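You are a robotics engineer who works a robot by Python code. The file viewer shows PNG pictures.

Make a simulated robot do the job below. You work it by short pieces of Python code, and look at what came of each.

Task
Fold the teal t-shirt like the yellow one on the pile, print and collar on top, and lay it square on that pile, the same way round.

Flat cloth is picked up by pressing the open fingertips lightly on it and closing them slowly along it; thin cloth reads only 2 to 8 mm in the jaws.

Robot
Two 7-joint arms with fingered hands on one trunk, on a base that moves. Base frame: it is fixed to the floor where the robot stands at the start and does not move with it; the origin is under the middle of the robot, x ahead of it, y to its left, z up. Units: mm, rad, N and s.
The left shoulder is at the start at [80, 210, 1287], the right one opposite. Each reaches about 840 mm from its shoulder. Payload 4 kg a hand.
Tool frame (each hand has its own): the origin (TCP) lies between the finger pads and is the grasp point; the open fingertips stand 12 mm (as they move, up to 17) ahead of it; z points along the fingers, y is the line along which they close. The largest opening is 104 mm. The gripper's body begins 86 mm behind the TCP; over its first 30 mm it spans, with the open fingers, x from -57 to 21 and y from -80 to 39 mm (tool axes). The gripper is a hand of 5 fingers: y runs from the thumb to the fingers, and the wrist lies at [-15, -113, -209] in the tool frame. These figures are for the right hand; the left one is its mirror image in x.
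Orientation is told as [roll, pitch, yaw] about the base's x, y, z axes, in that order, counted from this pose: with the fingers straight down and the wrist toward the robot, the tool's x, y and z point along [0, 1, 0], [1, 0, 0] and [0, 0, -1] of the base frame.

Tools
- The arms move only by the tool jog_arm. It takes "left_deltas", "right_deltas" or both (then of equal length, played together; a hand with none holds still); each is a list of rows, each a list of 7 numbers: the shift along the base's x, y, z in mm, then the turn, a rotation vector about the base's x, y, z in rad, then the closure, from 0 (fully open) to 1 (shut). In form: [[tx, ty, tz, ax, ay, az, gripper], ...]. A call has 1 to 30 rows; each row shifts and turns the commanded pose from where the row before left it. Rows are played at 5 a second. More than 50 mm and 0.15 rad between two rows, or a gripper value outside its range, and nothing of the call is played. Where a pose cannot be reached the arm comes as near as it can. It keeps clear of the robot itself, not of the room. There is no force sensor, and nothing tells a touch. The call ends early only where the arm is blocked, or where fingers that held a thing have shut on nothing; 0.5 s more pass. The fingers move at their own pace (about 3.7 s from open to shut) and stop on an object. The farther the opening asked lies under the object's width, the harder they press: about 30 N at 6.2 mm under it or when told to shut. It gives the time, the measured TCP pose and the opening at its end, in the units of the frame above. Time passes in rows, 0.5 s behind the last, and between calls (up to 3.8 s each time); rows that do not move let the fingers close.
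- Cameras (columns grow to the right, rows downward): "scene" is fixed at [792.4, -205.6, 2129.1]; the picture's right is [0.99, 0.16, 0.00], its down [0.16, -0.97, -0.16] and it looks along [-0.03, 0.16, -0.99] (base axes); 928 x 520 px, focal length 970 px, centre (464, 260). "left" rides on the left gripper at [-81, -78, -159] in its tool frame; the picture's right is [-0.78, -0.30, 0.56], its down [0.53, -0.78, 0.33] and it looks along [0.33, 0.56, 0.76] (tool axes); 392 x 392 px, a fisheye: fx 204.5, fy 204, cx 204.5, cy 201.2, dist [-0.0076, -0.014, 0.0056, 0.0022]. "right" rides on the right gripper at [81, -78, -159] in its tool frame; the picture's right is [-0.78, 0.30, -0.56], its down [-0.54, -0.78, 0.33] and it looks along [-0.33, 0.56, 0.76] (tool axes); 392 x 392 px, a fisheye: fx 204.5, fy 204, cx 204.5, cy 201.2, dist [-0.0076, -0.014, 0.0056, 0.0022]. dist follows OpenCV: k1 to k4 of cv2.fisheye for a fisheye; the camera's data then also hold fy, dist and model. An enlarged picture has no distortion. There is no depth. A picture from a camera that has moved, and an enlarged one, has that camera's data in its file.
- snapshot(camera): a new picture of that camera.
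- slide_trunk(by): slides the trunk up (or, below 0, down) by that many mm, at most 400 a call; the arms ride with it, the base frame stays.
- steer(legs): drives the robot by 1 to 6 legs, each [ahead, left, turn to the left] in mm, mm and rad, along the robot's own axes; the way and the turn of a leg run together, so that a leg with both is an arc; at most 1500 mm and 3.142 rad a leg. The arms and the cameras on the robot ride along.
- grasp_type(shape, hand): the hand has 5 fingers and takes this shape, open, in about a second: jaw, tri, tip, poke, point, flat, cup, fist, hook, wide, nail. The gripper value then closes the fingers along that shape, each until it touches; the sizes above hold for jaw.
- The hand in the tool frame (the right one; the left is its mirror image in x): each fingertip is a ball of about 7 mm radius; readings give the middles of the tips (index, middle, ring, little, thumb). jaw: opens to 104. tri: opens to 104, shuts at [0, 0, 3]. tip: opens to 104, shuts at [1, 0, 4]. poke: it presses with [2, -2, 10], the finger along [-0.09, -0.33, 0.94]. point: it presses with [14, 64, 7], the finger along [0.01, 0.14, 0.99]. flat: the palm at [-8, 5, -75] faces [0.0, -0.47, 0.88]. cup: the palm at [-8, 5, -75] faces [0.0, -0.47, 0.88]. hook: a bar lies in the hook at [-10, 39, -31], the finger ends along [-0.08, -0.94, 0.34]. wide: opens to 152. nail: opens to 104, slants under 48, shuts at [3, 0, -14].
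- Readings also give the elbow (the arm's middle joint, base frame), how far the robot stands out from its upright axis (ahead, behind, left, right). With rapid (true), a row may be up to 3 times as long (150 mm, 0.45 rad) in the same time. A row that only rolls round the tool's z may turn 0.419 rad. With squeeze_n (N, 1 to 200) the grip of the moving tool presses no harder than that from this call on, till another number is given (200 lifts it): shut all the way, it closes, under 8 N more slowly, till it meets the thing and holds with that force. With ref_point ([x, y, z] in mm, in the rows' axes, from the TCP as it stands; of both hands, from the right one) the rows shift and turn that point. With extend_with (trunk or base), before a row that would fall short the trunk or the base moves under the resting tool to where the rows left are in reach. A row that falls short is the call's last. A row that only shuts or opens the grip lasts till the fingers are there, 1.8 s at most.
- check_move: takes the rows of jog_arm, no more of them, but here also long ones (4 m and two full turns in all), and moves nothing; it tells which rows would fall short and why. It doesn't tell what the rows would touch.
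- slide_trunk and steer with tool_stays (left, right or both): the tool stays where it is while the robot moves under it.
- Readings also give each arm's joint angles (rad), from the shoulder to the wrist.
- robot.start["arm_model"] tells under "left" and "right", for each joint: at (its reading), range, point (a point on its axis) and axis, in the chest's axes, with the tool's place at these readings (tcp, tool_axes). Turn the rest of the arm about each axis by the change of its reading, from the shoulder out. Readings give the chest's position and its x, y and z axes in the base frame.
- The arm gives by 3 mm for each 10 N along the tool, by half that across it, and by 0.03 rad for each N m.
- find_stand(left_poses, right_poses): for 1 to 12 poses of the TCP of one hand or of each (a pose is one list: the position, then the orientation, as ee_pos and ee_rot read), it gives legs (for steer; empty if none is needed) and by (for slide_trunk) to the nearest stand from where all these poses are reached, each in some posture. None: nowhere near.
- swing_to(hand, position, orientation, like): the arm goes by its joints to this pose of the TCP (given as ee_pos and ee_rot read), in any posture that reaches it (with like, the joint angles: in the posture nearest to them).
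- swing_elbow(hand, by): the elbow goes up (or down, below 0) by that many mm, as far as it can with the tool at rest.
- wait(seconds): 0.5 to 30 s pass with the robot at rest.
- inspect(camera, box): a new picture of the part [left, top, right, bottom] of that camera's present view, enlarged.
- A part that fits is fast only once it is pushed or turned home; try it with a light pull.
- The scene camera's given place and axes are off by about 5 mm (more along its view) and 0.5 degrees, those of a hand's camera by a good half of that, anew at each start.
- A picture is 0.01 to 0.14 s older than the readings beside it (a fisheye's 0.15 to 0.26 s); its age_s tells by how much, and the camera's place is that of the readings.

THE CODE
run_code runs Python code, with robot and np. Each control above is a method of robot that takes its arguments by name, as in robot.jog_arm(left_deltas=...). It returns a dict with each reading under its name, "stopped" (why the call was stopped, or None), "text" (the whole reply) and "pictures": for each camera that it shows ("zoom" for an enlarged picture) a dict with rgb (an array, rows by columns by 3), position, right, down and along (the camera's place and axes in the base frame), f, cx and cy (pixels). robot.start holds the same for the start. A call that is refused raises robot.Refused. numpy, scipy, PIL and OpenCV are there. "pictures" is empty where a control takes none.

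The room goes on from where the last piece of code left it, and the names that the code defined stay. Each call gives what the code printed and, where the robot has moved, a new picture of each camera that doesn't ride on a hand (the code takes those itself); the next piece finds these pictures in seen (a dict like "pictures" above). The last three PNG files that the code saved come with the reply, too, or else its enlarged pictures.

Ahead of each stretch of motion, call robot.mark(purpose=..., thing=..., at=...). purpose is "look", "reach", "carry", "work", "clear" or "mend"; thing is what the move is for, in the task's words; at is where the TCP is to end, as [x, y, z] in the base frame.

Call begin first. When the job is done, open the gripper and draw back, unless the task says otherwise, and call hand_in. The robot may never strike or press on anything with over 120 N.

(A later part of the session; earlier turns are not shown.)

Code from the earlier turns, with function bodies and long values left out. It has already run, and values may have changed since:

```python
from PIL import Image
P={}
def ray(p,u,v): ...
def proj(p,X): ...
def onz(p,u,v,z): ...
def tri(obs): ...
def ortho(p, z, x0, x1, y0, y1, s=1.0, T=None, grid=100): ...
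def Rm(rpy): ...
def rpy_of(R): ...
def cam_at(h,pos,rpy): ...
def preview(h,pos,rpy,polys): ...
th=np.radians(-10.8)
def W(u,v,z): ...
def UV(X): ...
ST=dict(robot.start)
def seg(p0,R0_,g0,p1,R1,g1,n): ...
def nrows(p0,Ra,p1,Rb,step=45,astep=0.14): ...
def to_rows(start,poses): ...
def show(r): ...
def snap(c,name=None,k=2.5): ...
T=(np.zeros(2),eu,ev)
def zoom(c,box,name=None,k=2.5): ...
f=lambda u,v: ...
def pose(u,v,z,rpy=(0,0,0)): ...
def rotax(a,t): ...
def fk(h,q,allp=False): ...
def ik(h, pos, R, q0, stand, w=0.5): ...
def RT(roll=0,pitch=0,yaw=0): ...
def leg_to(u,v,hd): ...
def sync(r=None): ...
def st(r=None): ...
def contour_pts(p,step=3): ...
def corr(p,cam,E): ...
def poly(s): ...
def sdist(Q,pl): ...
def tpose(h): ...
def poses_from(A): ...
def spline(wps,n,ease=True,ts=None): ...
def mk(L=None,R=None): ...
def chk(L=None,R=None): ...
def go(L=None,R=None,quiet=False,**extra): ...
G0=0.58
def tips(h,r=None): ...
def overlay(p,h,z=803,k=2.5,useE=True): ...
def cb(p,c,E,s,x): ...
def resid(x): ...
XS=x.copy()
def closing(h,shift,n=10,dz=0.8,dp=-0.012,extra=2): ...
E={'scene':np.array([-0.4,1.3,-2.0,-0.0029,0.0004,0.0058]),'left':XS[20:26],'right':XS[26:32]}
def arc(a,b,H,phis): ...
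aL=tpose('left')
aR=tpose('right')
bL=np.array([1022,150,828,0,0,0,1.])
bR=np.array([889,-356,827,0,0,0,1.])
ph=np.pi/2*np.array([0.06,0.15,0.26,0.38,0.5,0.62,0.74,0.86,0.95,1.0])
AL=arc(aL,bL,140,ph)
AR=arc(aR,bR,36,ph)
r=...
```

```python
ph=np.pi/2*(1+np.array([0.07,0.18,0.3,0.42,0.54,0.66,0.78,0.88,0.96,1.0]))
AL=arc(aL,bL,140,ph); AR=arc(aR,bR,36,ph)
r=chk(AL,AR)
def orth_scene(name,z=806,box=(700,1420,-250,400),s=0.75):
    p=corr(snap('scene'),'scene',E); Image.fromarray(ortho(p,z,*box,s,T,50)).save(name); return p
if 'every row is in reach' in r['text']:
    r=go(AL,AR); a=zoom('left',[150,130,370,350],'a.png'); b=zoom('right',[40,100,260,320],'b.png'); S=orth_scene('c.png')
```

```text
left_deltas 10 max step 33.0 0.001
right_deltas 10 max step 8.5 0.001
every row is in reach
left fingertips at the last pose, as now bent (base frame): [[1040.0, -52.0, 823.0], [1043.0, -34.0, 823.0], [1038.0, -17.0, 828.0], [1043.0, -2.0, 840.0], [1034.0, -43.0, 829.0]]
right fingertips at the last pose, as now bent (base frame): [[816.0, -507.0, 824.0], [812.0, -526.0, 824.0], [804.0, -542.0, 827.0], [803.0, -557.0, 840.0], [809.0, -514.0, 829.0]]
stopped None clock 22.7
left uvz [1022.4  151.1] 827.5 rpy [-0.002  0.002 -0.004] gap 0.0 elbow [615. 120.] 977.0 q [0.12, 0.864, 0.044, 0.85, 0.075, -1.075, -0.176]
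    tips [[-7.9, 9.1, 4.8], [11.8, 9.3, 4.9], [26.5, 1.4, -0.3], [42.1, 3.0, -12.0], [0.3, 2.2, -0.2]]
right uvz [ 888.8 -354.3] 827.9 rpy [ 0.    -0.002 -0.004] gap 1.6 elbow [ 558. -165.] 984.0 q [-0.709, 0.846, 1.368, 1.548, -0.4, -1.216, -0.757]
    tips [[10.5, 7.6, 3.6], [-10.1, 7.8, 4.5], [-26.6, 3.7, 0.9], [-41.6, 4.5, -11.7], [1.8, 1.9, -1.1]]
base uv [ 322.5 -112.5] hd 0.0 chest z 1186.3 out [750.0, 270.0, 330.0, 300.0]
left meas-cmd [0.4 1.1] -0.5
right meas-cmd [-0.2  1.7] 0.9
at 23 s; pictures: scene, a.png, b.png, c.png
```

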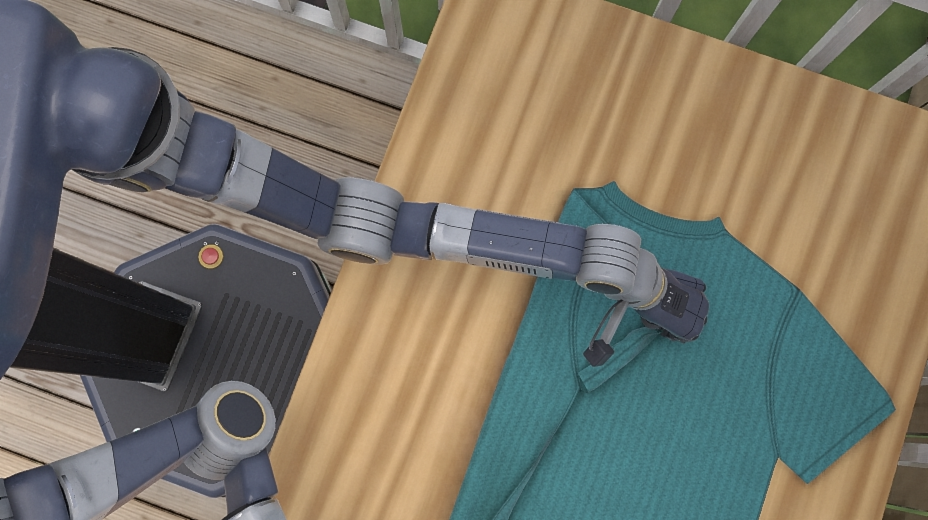

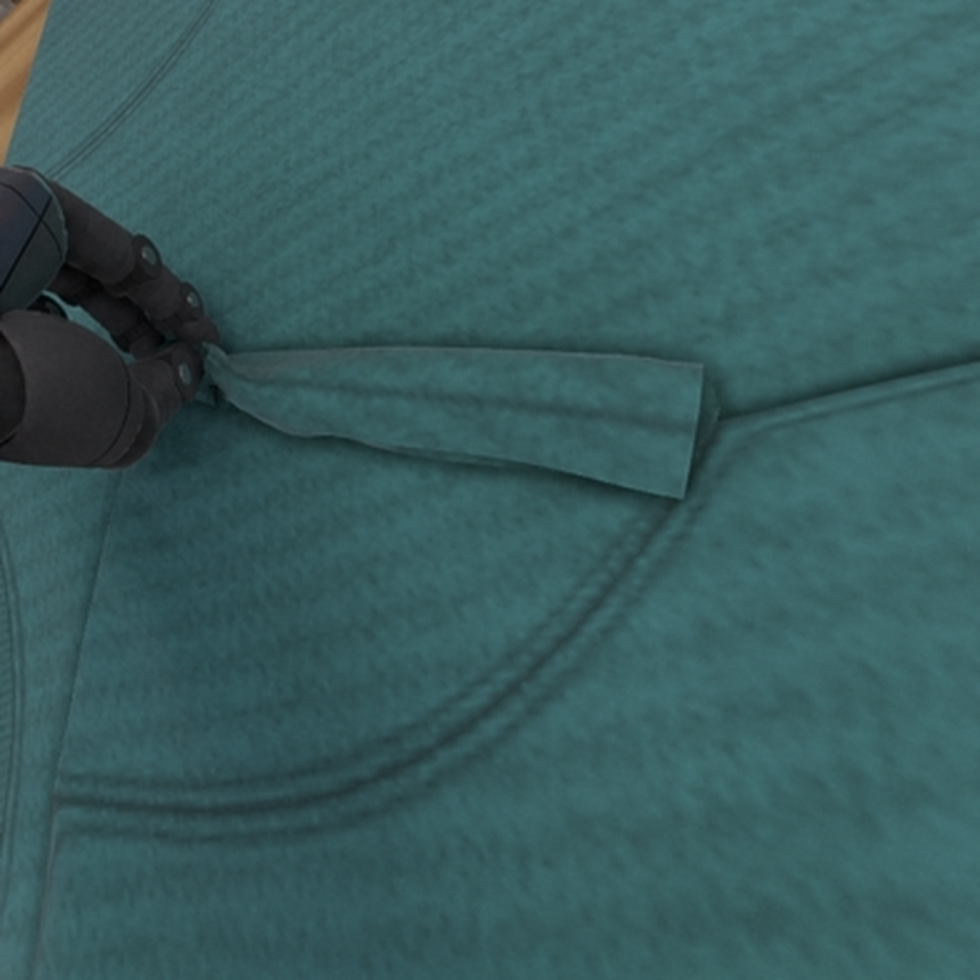

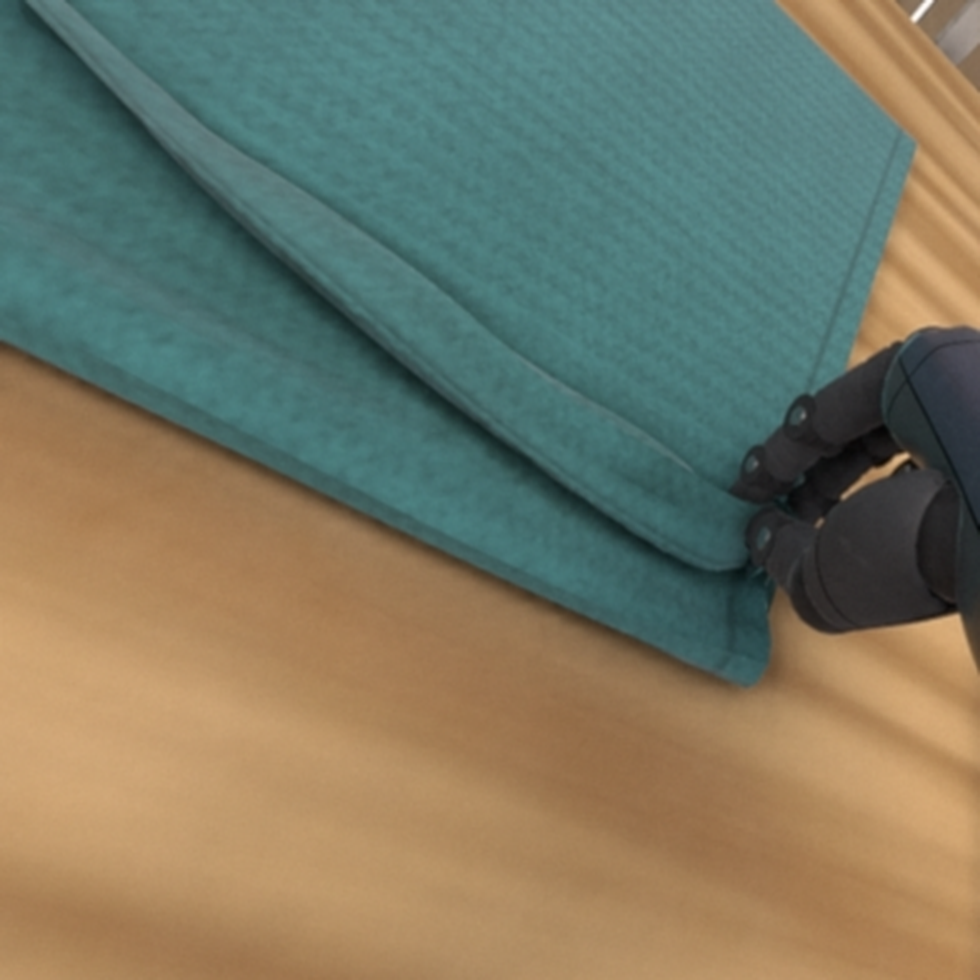

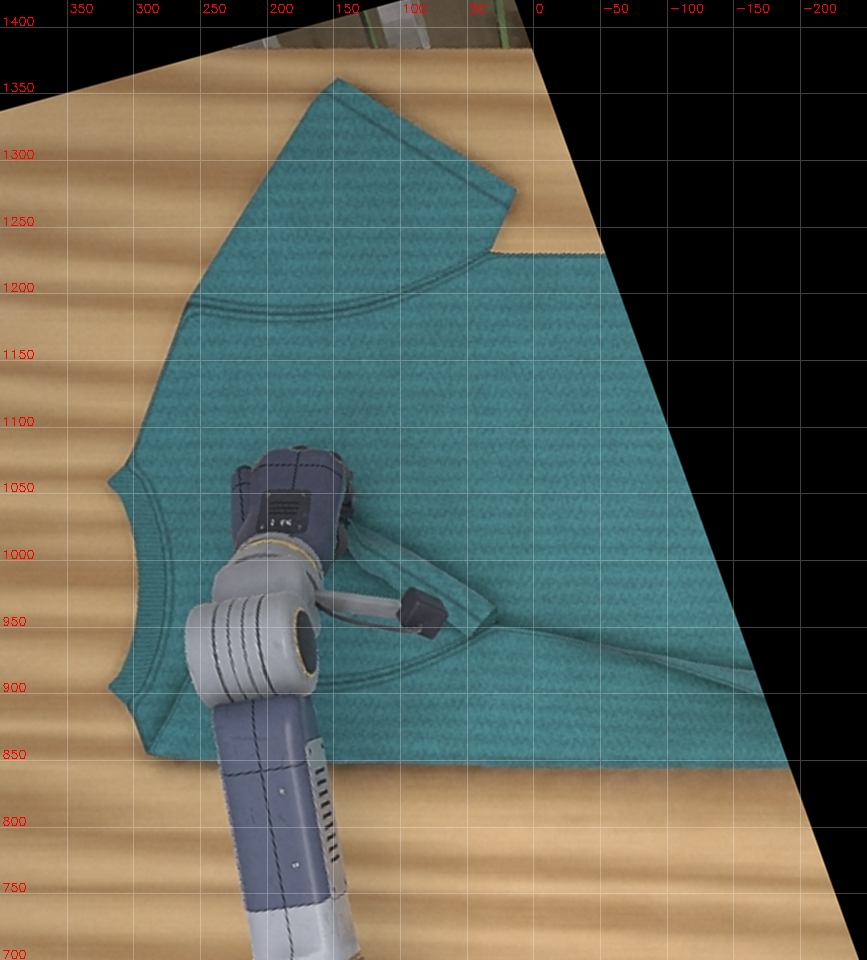

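```python
print('hem end fold edge',UV(onz(corr(b,'right',E),*f(745,686),808)).round(),UV(onz(corr(b,'right',E),*f(300,485),806)).round(),'far corner',UV(onz(corr(b,'right',E),*f(915,148),804)).round())
def opening(h,shift,g1,n=7,dz=0,dp=0):
    a=tpose(h); out=[]
    for i in range(1,n+1):
        b=a.copy(); s=i/n; b[:2]+=np.array(shift)*s; b[6]=a[6]+(g1-a[6])*s; b[2]+=dz*s; b[4]+=dp*s; out.append(b)
    return np.array(out)
robot.mark(purpose="clear",thing="the teal t-shirt's near flap",at=W(1042,150,826).tolist())
r=go(opening('left',(20,0),0.66,dz=-1,dp=-0.1),opening('right',(20,0),0.66,dz=-1,dp=-0.1))
a=zoom('left',[150,130,370,350],'a.png'); b=zoom('right',[40,100,260,320],'b.png')
```

```text
hem end fold edge [ 848. -376.] [ 844. -236.] far corner [1215. -377.]
stopped None clock 24.8
left uvz [1042.2  151. ] 826.8 rpy [-0.002 -0.098 -0.004] gap 34.4 elbow [614. 119.] 974.0 q [0.119, 0.852, 0.051, 0.827, 0.096, -0.942, -0.195]
    tips [[-5.7, 23.4, 3.6], [11.4, 24.9, 3.8], [27.1, 24.8, 0.0], [42.5, 27.3, -11.5], [-0.1, -24.0, 2.3]]
right uvz [ 908.3 -354.1] 826.8 rpy [ 0.002 -0.096 -0.004] gap 32.5 elbow [ 553. -168.] 979.0 q [-0.712, 0.819, 1.377, 1.527, -0.304, -1.117, -0.78]
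    tips [[5.9, 24.7, 4.4], [-11.1, 25.2, 4.3], [-26.8, 24.5, -0.5], [-42.6, 27.2, -12.8], [0.3, -25.7, 2.8]]
base uv [ 322.5 -112.5] hd 0.0 chest z 1186.3 out [780.0, 270.0, 330.0, 300.0]
left meas-cmd [0.2 1. ] -0.2
right meas-cmd [-0.7  1.9] 0.8
at 25 s; pictures: scene, a.png, b.png
```

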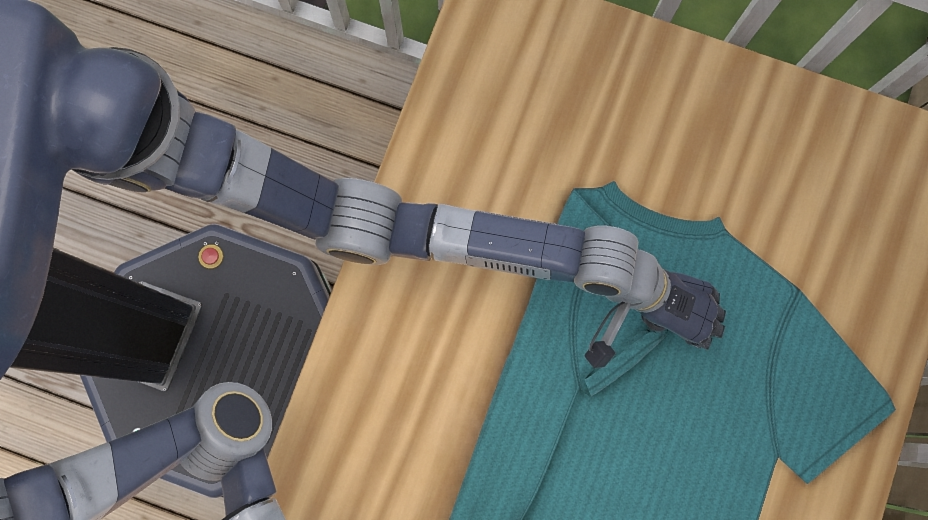

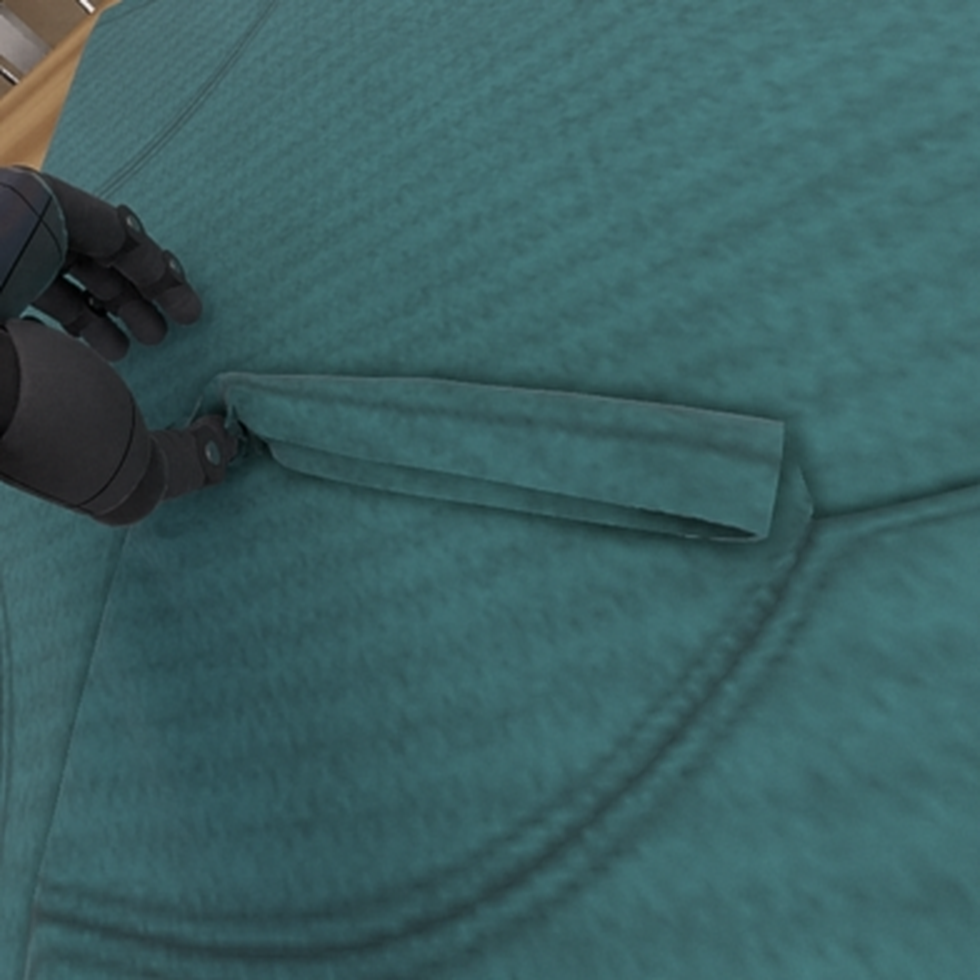

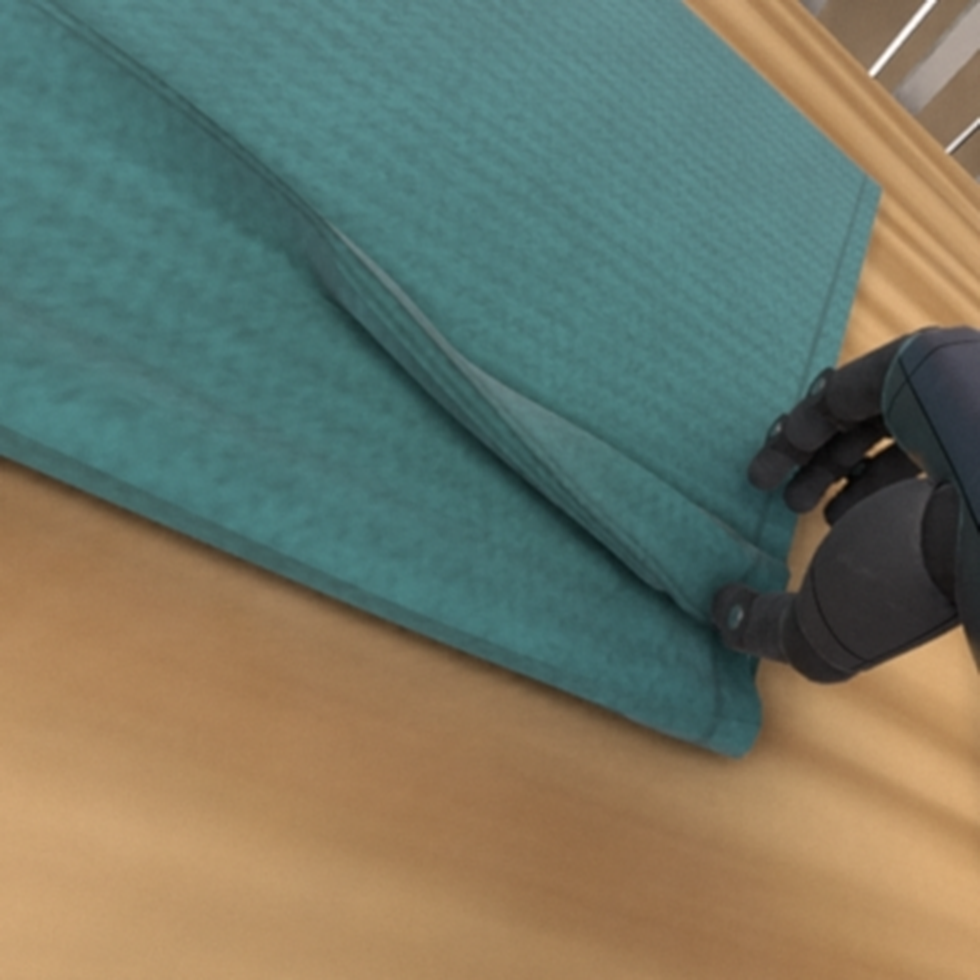

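```python
aL=tpose('left'); aR=tpose('right')
AL=spline([aL,[1070,146,828,0,-0.2,0,0.64],[1098,140,832,0,-0.36,0,0.6],[1100,125,865,0,-0.3,0,G0],[1080,95,895,0,-0.1,0,G0]],12,ts=[0,0.3,0.6,0.8,1])
AR=spline([aR,[937,-356,826,0,-0.15,0,0.64],[968,-357,826,0,-0.2,0,0.6],[975,-370,860,0,-0.15,0,G0],[960,-400,895,0,0,0,G0]],12,ts=[0,0.3,0.6,0.8,1])
robot.mark(purpose="work",thing="the teal t-shirt: smooth the near flap's edge",at=W(1080,95,895).tolist())
r=chk(AL,AR)
if 'every row is in reach' in r['text']:
    r=go(AL,AR); a=zoom('left',[150,130,370,350],'a.png'); b=zoom('right',[40,100,260,320],'b.png'); S=orth_scene('c.png')
```

```text
left_deltas 12 max step 20.5 0.075
right_deltas 12 max step 21.7 0.056
every row is in reach
left fingertips at the last pose, as now bent (base frame): [[1102.0, -118.0, 893.0], [1106.0, -102.0, 893.0], [1108.0, -86.0, 897.0], [1112.0, -71.0, 910.0], [1055.0, -103.0, 889.0]]
right fingertips at the last pose, as now bent (base frame): [[893.0, -570.0, 892.0], [890.0, -587.0, 892.0], [887.0, -602.0, 896.0], [886.0, -619.0, 908.0], [843.0, -566.0, 893.0]]
stopped None clock 27.9
left uvz [1080.6   95.9] 895.0 rpy [ 0.002 -0.101 -0.002] gap 43.4 elbow [652.  99.] 1019.0 q [0.016, 1.049, 0.035, 0.709, 0.0, -1.007, -0.047]
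    tips [[-5.7, 29.3, 4.3], [10.5, 28.9, 4.3], [27.6, 29.9, 0.2], [42.9, 31.8, -11.5], [-0.3, -29.5, 3.0]]
right uvz [ 959.8 -398.4] 896.3 rpy [-0.003 -0.002 -0.001] gap 41.9 elbow [ 636. -203.] 1041.0 q [-0.407, 1.091, 1.196, 1.29, -0.559, -1.269, -0.763]
    tips [[5.5, 28.8, 4.3], [-10.8, 29.3, 3.9], [-27.9, 28.7, -0.6], [-43.8, 31.3, -11.6], [-0.2, -29.2, 3.4]]
base uv [ 322.5 -112.5] hd 0.0 chest z 1186.3 out [820.0, 270.0, 280.0, 350.0]
left meas-cmd [0.6 0.9] 0.0
right meas-cmd [-0.2  1.6] 1.3
at 28 s; pictures: scene, a.png, b.png, c.png
```

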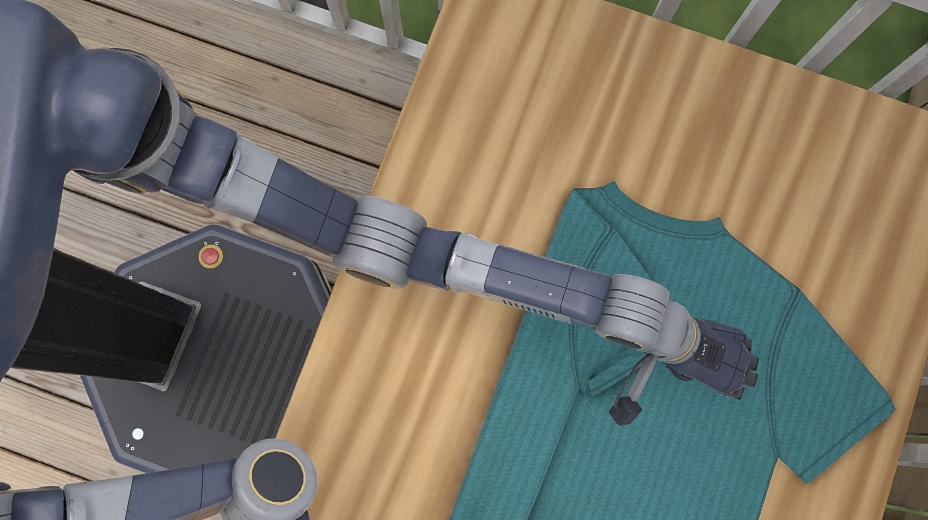

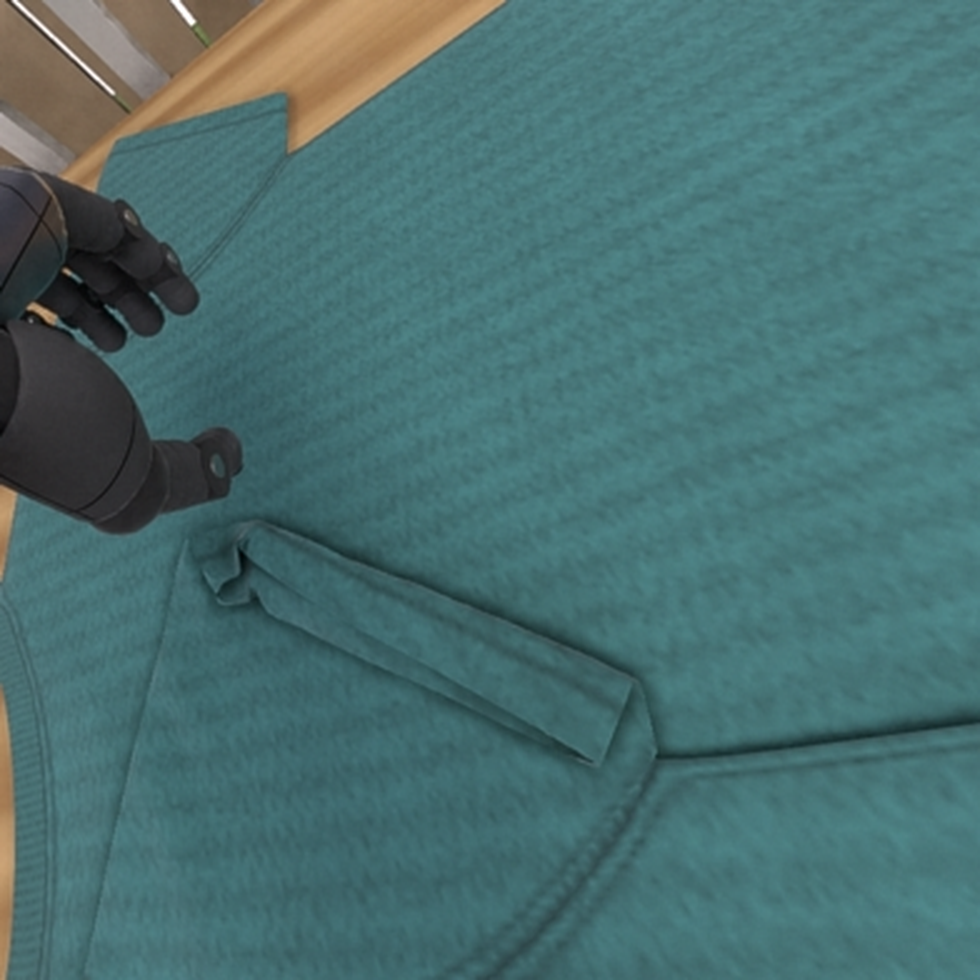

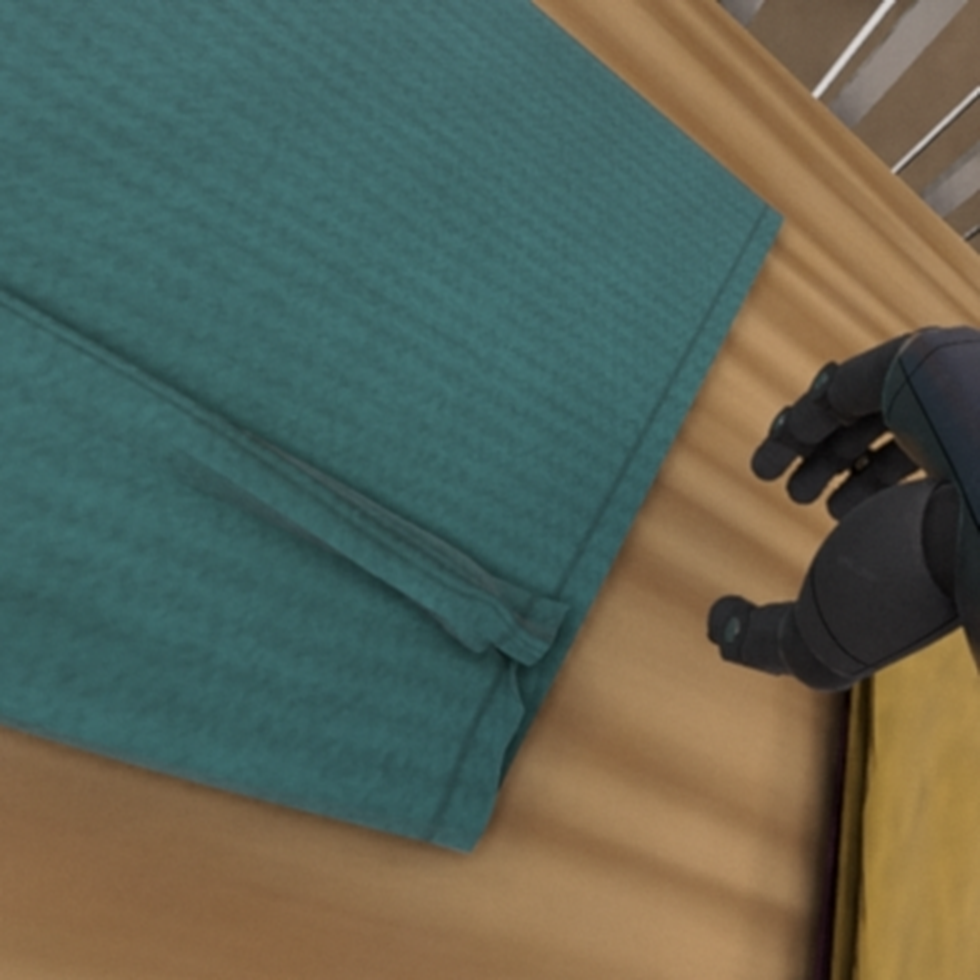

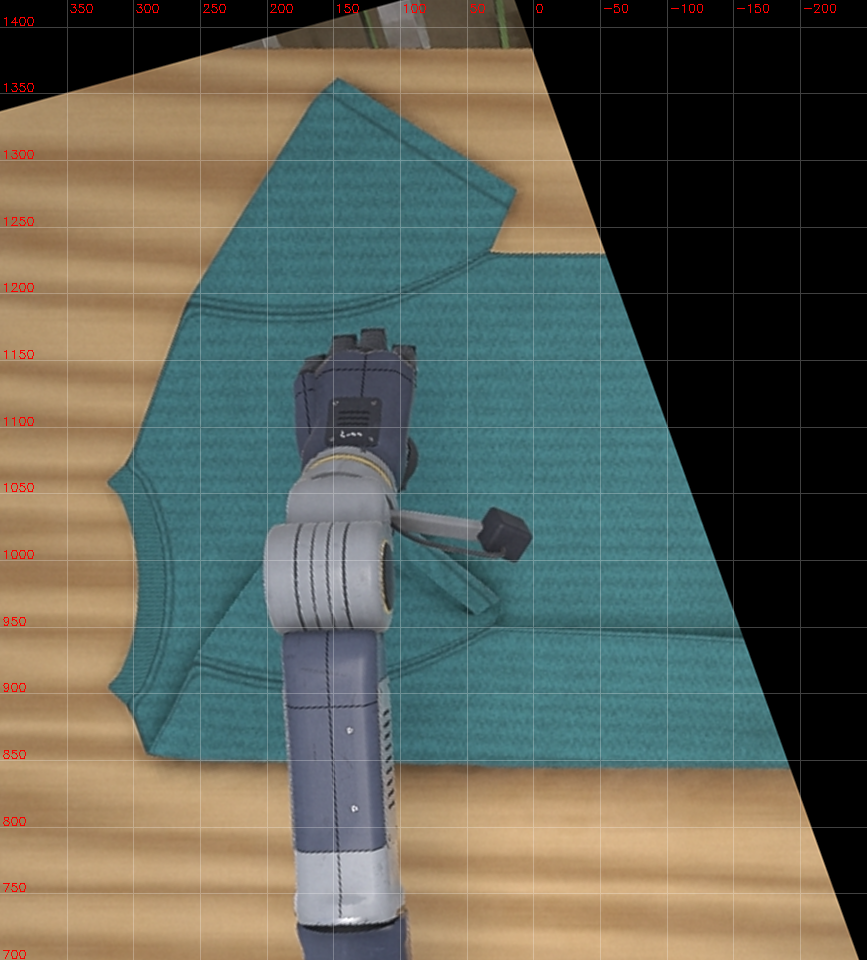

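```python
a2=zoom('left',[185,225,295,315],'a.png'); b2=zoom('right',[110,185,210,290],'b.png')
qa=corr(a,'left',E); qb=corr(b,'right',E)
for n,p in dict(tipfold=(250,520),tipL=(188,540),tipfree=(222,603),lowfold=(635,680),lowfree=(597,765),armpit=(657,757)).items():
    print(n,[UV(onz(qa,*f(*p),z)).round().tolist() for z in (808,815,822)])
for n,p in dict(c1=(568,603),c2=(528,665),c3=(478,653),fold=(473,851),far=(783,216),edge=(20,300),e2=(230,425)).items():
    print(n,[UV(onz(qb,*f(*p),z)).round().tolist() for z in (804,810,818)])
```

```text
tipfold [[1050.0, 134.0], [1048.0, 130.0], [1046.0, 127.0]]
tipL [[1053.0, 168.0], [1051.0, 164.0], [1049.0, 159.0]]
tipfree [[1024.0, 159.0], [1023.0, 154.0], [1022.0, 150.0]]
lowfold [[967.0, 29.0], [968.0, 29.0], [968.0, 28.0]]
lowfree [[952.0, 51.0], [953.0, 49.0], [954.0, 48.0]]
armpit [[951.0, 35.0], [952.0, 35.0], [953.0, 34.0]]
c1 [[933.0, -369.0], [932.0, -368.0], [930.0, -366.0]]
c2 [[906.0, -367.0], [906.0, -366.0], [905.0, -364.0]]
c3 [[903.0, -348.0], [903.0, -347.0], [902.0, -346.0]]
fold [[848.0, -380.0], [849.0, -379.0], [850.0, -377.0]]
far [[1226.0, -376.0], [1217.0, -375.0], [1206.0, -373.0]]
edge [[941.0, -174.0], [940.0, -177.0], [938.0, -182.0]]
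e2 [[936.0, -238.0], [935.0, -240.0], [933.0, -242.0]]
at 28 s; pictures: a.png, b.png
```

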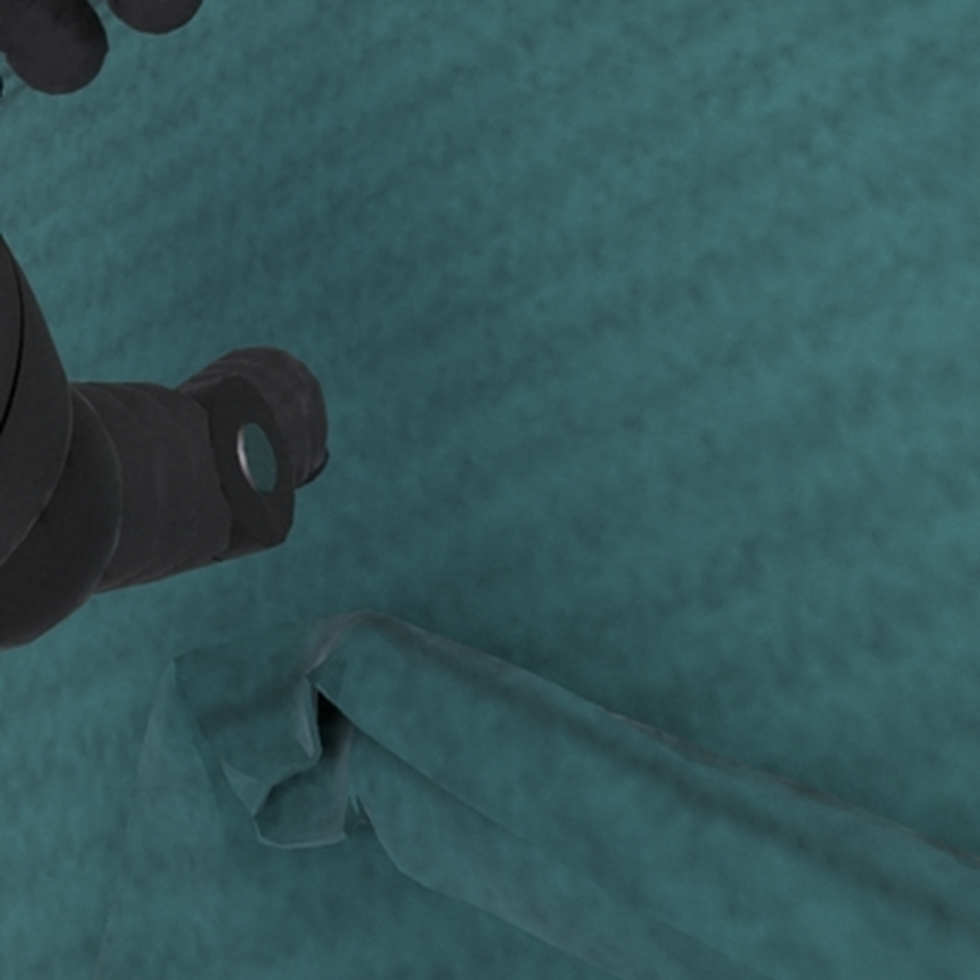

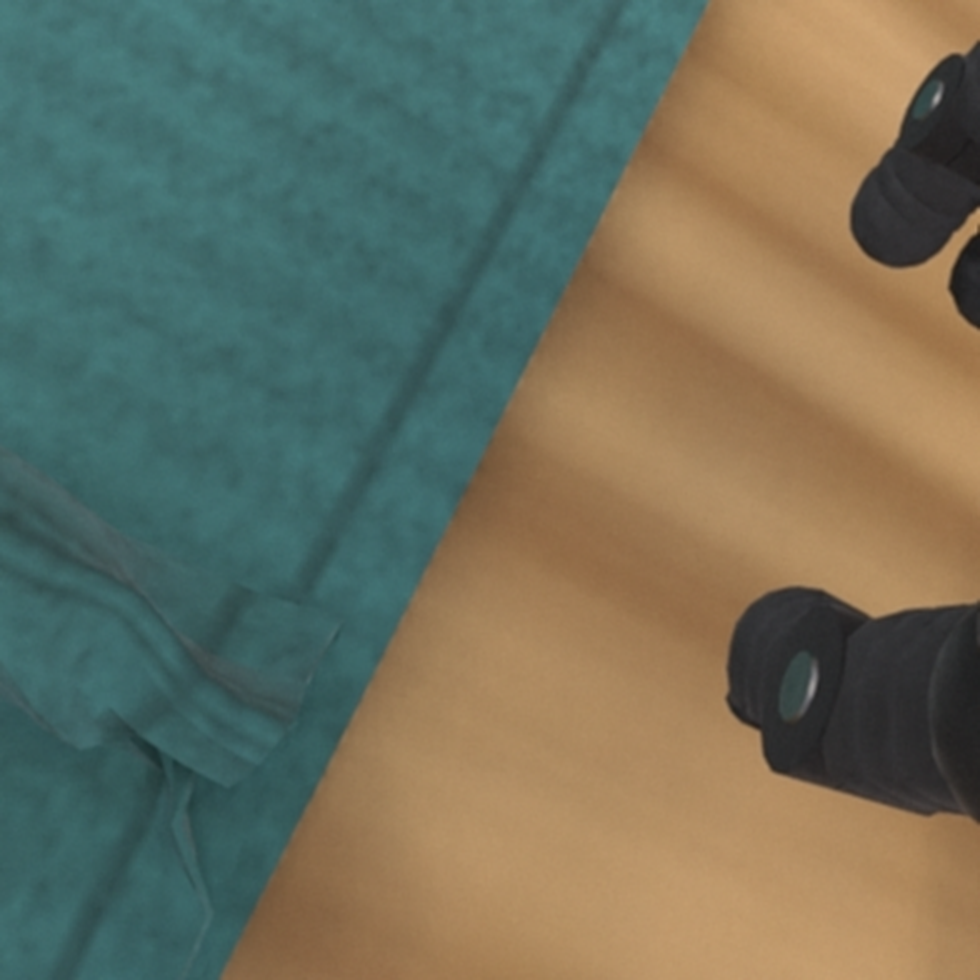

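```python
aL=tpose('left'); aR=tpose('right'); yw=-0.55
AL1=spline([aL,[975,112,862,0,0,-0.4,G0],[943,113,832,0,0,yw,G0],[945,112,821,0,0,yw,G0]],8,ts=[0,0.55,0.85,1])
AR1=spline([aR,[925,-358,866,0,-0.12,0,G0],[912,-346,836,0,-0.2,0,G0],[914,-346,824.5,0,-0.2,0,G0]],8,ts=[0,0.55,0.85,1])
AL2=spline([AL1[-1],[1020,66,820,0,0,yw,G0]],7,ease=False); AR2=spline([AR1[-1],[995,-346,824,0,-0.2,0,G0]],7,ease=False)
AL3=spline([AL2[-1],[1042,62,845,0,0,-0.45,G0],[1075,85,895,0,-0.05,0,G0]],6); AR3=spline([AR2[-1],[1000,-355,850,0,-0.15,0,G0],[960,-405,895,0,0,0,G0]],6)
AL=np.vstack([AL1,AL2,AL3]); AR=np.vstack([AR1,AR2,AR3])
robot.mark(purpose="mend",thing="the teal t-shirt: brush the turned-back cuff and hem corner flat",at=W(1075,85,895).tolist())
r=chk(AL,AR)
if 'every row is in reach' in r['text']:
    r=go(AL,AR); a=zoom('left',[150,130,370,350],'a.png'); b=zoom('right',[40,100,260,320],'b.png'); S=orth_scene('c.png')
```

```text
left_deltas 21 max step 29.6 0.125
right_deltas 21 max step 21.8 0.046
every row is in reach
left fingertips at the last pose, as now bent (base frame): [[1100.0, -128.0, 893.0], [1103.0, -111.0, 893.0], [1107.0, -95.0, 897.0], [1110.0, -80.0, 909.0], [1043.0, -111.0, 891.0]]
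right fingertips at the last pose, as now bent (base frame): [[896.0, -576.0, 892.0], [893.0, -593.0, 892.0], [890.0, -609.0, 896.0], [889.0, -624.0, 908.0], [838.0, -571.0, 893.0]]
stopped None clock 33.3
left uvz [1075.    86.4] 895.5 rpy [ 0.    -0.049  0.003] gap 43.4 elbow [656. 100.] 1026.0 q [0.016, 1.077, -0.016, 0.682, 0.017, -1.059, -0.003]
    tips [[-5.7, 29.3, 4.3], [10.5, 28.9, 4.3], [27.6, 29.9, 0.2], [42.9, 31.8, -11.5], [-0.3, -29.5, 3.0]]
right uvz [ 959.5 -403.8] 896.2 rpy [ 0.    -0.002 -0.002] gap 42.2 elbow [ 640. -204.] 1048.0 q [-0.401, 1.117, 1.234, 1.286, -0.581, -1.26, -0.794]
    tips [[5.5, 28.8, 4.3], [-10.8, 29.3, 3.9], [-27.9, 28.7, -0.6], [-43.8, 31.3, -11.6], [-0.2, -29.2, 3.4]]
base uv [ 322.5 -112.5] hd 0.0 chest z 1185.8 out [820.0, 270.0, 280.0, 350.0]
left meas-cmd [-0.   1.4] 0.5
right meas-cmd [-0.5  1.2] 1.2
at 33 s; pictures: scene, a.png, b.png, c.png
```

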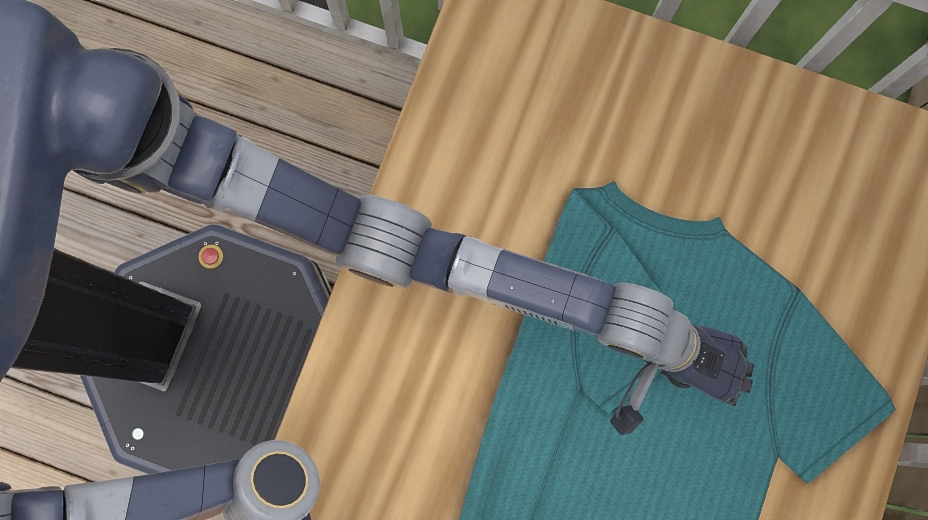

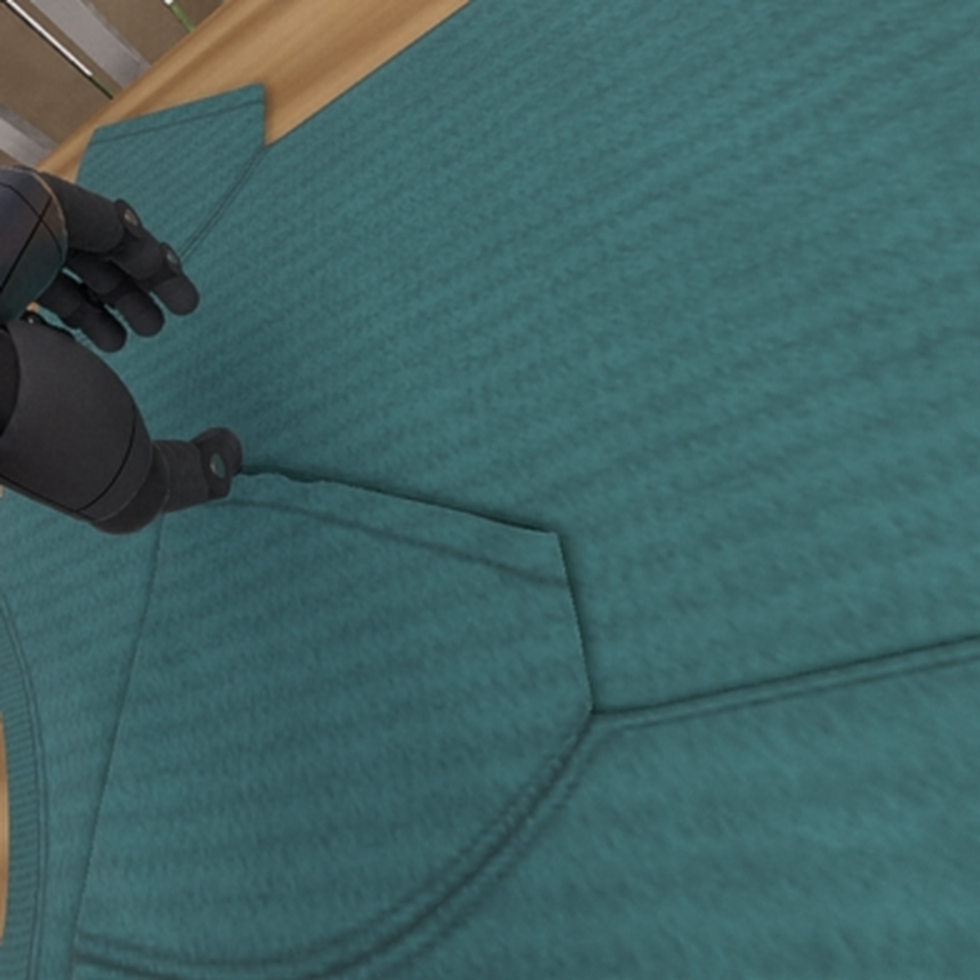

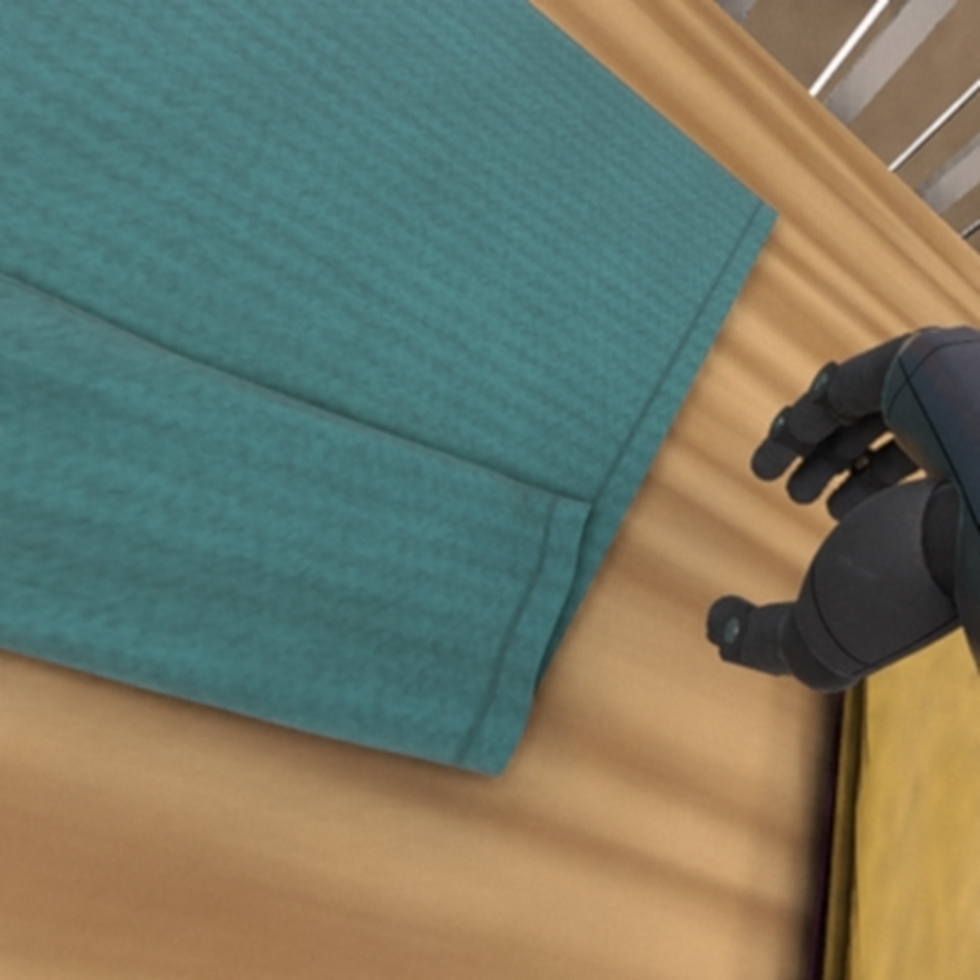

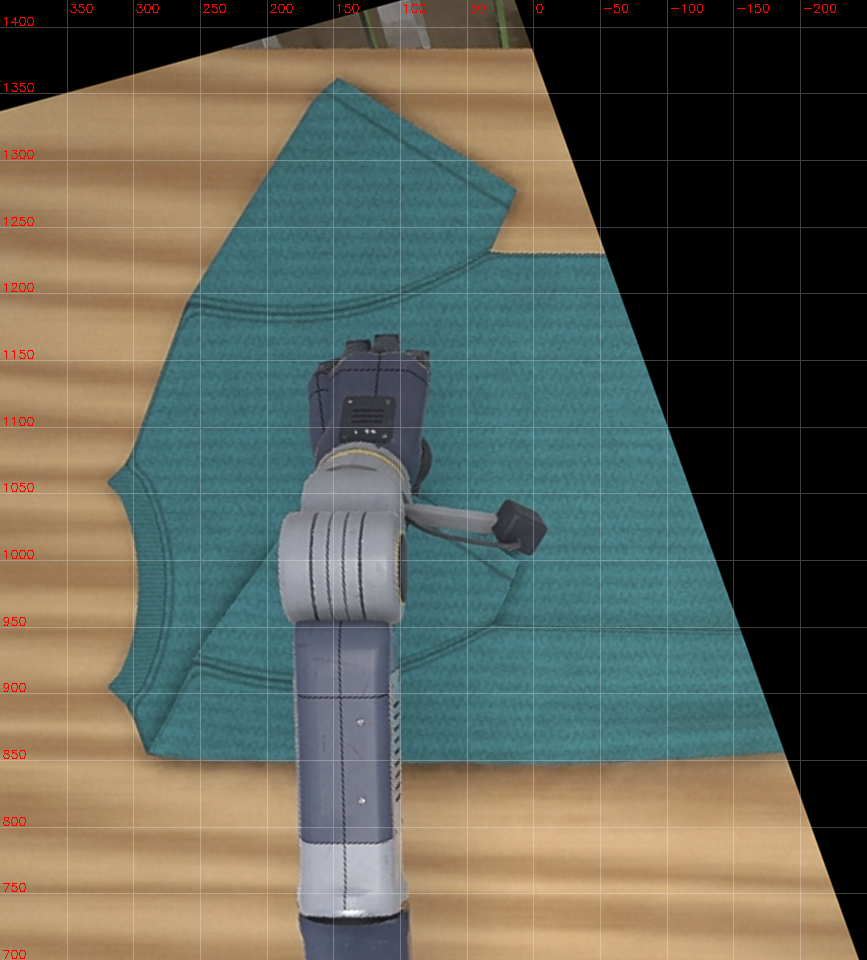

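```python
qb=corr(b,'right',E)
Image.fromarray(ortho(qb,807,780,1280,-450,-50,0.5,T,50)).save('a.png')
b3=zoom('right',[10,120,200,310]); Image.fromarray(ortho(corr(b3,'right',E),807,780,1280,-450,100,0.6,T,50)).save('b.png')
for n,p in dict(c1=(592,505),fold=(503,776),far=(777,213),f2=(250,714),f3=(10,652),edge=(20,280),e2=(300,400)).items():
    print(n,[UV(onz(qb,*f(*p),z)).round().tolist() for z in (804,810,818)])
```

```text
c1 [[975.0, -363.0], [973.0, -362.0], [970.0, -361.0]]
fold [[870.0, -382.0], [871.0, -381.0], [871.0, -379.0]]
far [[1224.0, -377.0], [1215.0, -375.0], [1205.0, -374.0]]
f2 [[863.0, -303.0], [863.0, -304.0], [864.0, -304.0]]
f3 [[858.0, -246.0], [859.0, -248.0], [859.0, -250.0]]
edge [[947.0, -174.0], [946.0, -177.0], [943.0, -182.0]]
e2 [[955.0, -252.0], [953.0, -254.0], [951.0, -256.0]]
at 33 s; pictures: a.png, b.png
```

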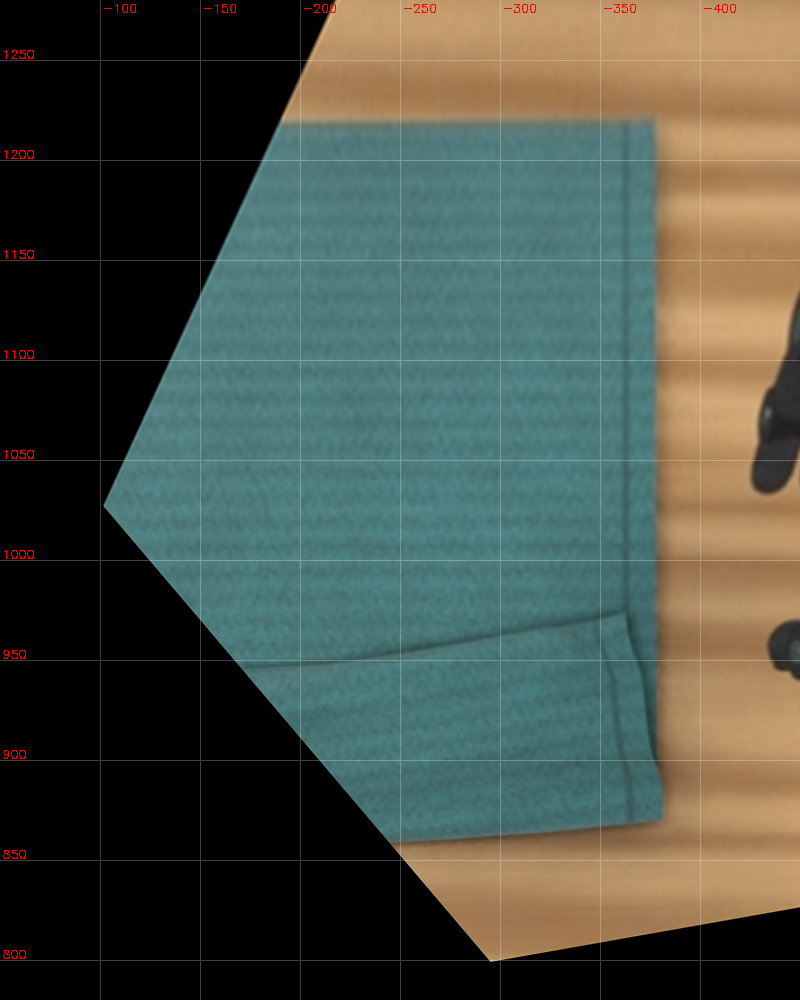

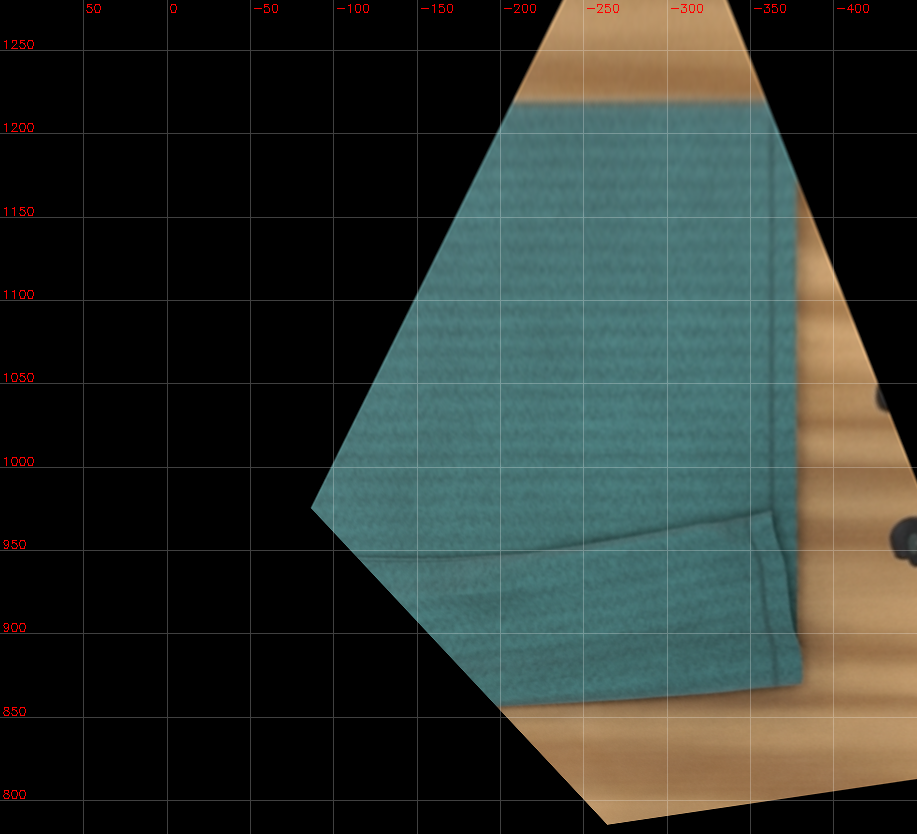

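```python
q=corr(P['scene'],'scene',E)
def relray(px,base,hd):
    o=q['position']-np.r_[base,0]; Rz=rotax([0,0,1],-hd)
    return dict(position=Rz@o,right=Rz@q['right'],down=Rz@q['down'],along=Rz@q['along'],f=q['f'],cx=q['cx'],cy=q['cy'])
v0=relray(None,np.array([0.6,1.1]),0); v1=relray(None,W(205.7,-125.7,0)[:2],th+0.002); v2=relray(None,W(322.5,-112.5,0)[:2],th)
for n,(p0,p1_,p2) in dict(colA=((62,196),(141,288),(201,305)),colB=((44,286),(107,375),(167,391)),estop=((64,150),(151,240),(210,256))).items():
    print(n,tri([(v0,*p0),(v1,*p1_),(v2,*p2)]))
for z in (700,800,900,1000,1100,1200,1280):
    print(z,'column edge',onz(v2,50,252,z).round(),onz(v2,15,367,z).round(),'chest front',onz(v2,53,240,z).round(),onz(v2,30,335,z).round())
for bu,cz in ((550,1186),(560,1186),(570,1186)):
    print(bu,ik('left',W(1321,142,811),RT(0,-0.015,0),np.array(ST['left_joint angles']),(bu,-55,0,cz)))
```

```text
colA (array([-51.19617068,  83.76684736, 281.50784194]), [np.float64(2.0713596404207233), np.float64(3.447152432594238), np.float64(2.951927665770569)])
colB (array([-57.75530184, -92.73243688, 255.41121338]), [np.float64(1.4367188764492658), np.float64(2.619422253344822), np.float64(1.8379460015260372)])
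estop (array([-76.01630618, 178.50056722, 263.35022624]), [np.float64(2.1108552728707397), np.float64(2.8912021076110883), np.float64(2.4233262660571393)])
700 column edge [-170.   73.  700.] [-149. -101.  700.] chest front [-173.   91.  700.] [-148.  -51.  700.]
800 column edge [-123.   72.  800.] [-104.  -90.  800.] chest front [-126.   89.  800.] [-103.  -43.  800.]
900 column edge [-77.  71. 900.] [-59. -79. 900.] chest front [-79.  87. 900.] [-58. -36. 900.]
1000 column edge [ -30.   70. 1000.] [ -14.  -68. 1000.] chest front [ -33.   84. 1000.] [ -13.  -28. 1000.]
1100 column edge [  16.   69. 1100.] [  31.  -57. 1100.] chest front [  14.   82. 1100.] [  32.  -21. 1100.]
1200 column edge [  62.   68. 1200.] [  76.  -46. 1200.] chest front [  60.   80. 1200.] [  77.  -13. 1200.]
1280 column edge [ 100.   67. 1280.] [ 112.  -37. 1280.] chest front [  98.   78. 1280.] [ 113.   -7. 1280.]
550 (array([ 0.00431217,  1.24586839, -0.01207639,  0.07491   ,  0.01473609, -0.65478864, -0.0044991 ]), np.float64(2.3539368478673928))
560 (array([ 0.00602918,  1.16670122, -0.0160569 ,  0.2280663 ,  0.01753447, -0.73622058, -0.00363948]), np.float64(0.00368389783946804))
570 (array([ 0.00751252,  1.08804804, -0.0169654 ,  0.37564223,  0.01654193, -0.8051276 , -0.00188215]), np.float64(0.0016566777857585256))
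at 33 s; pictures: none, as the robot has not moved
```

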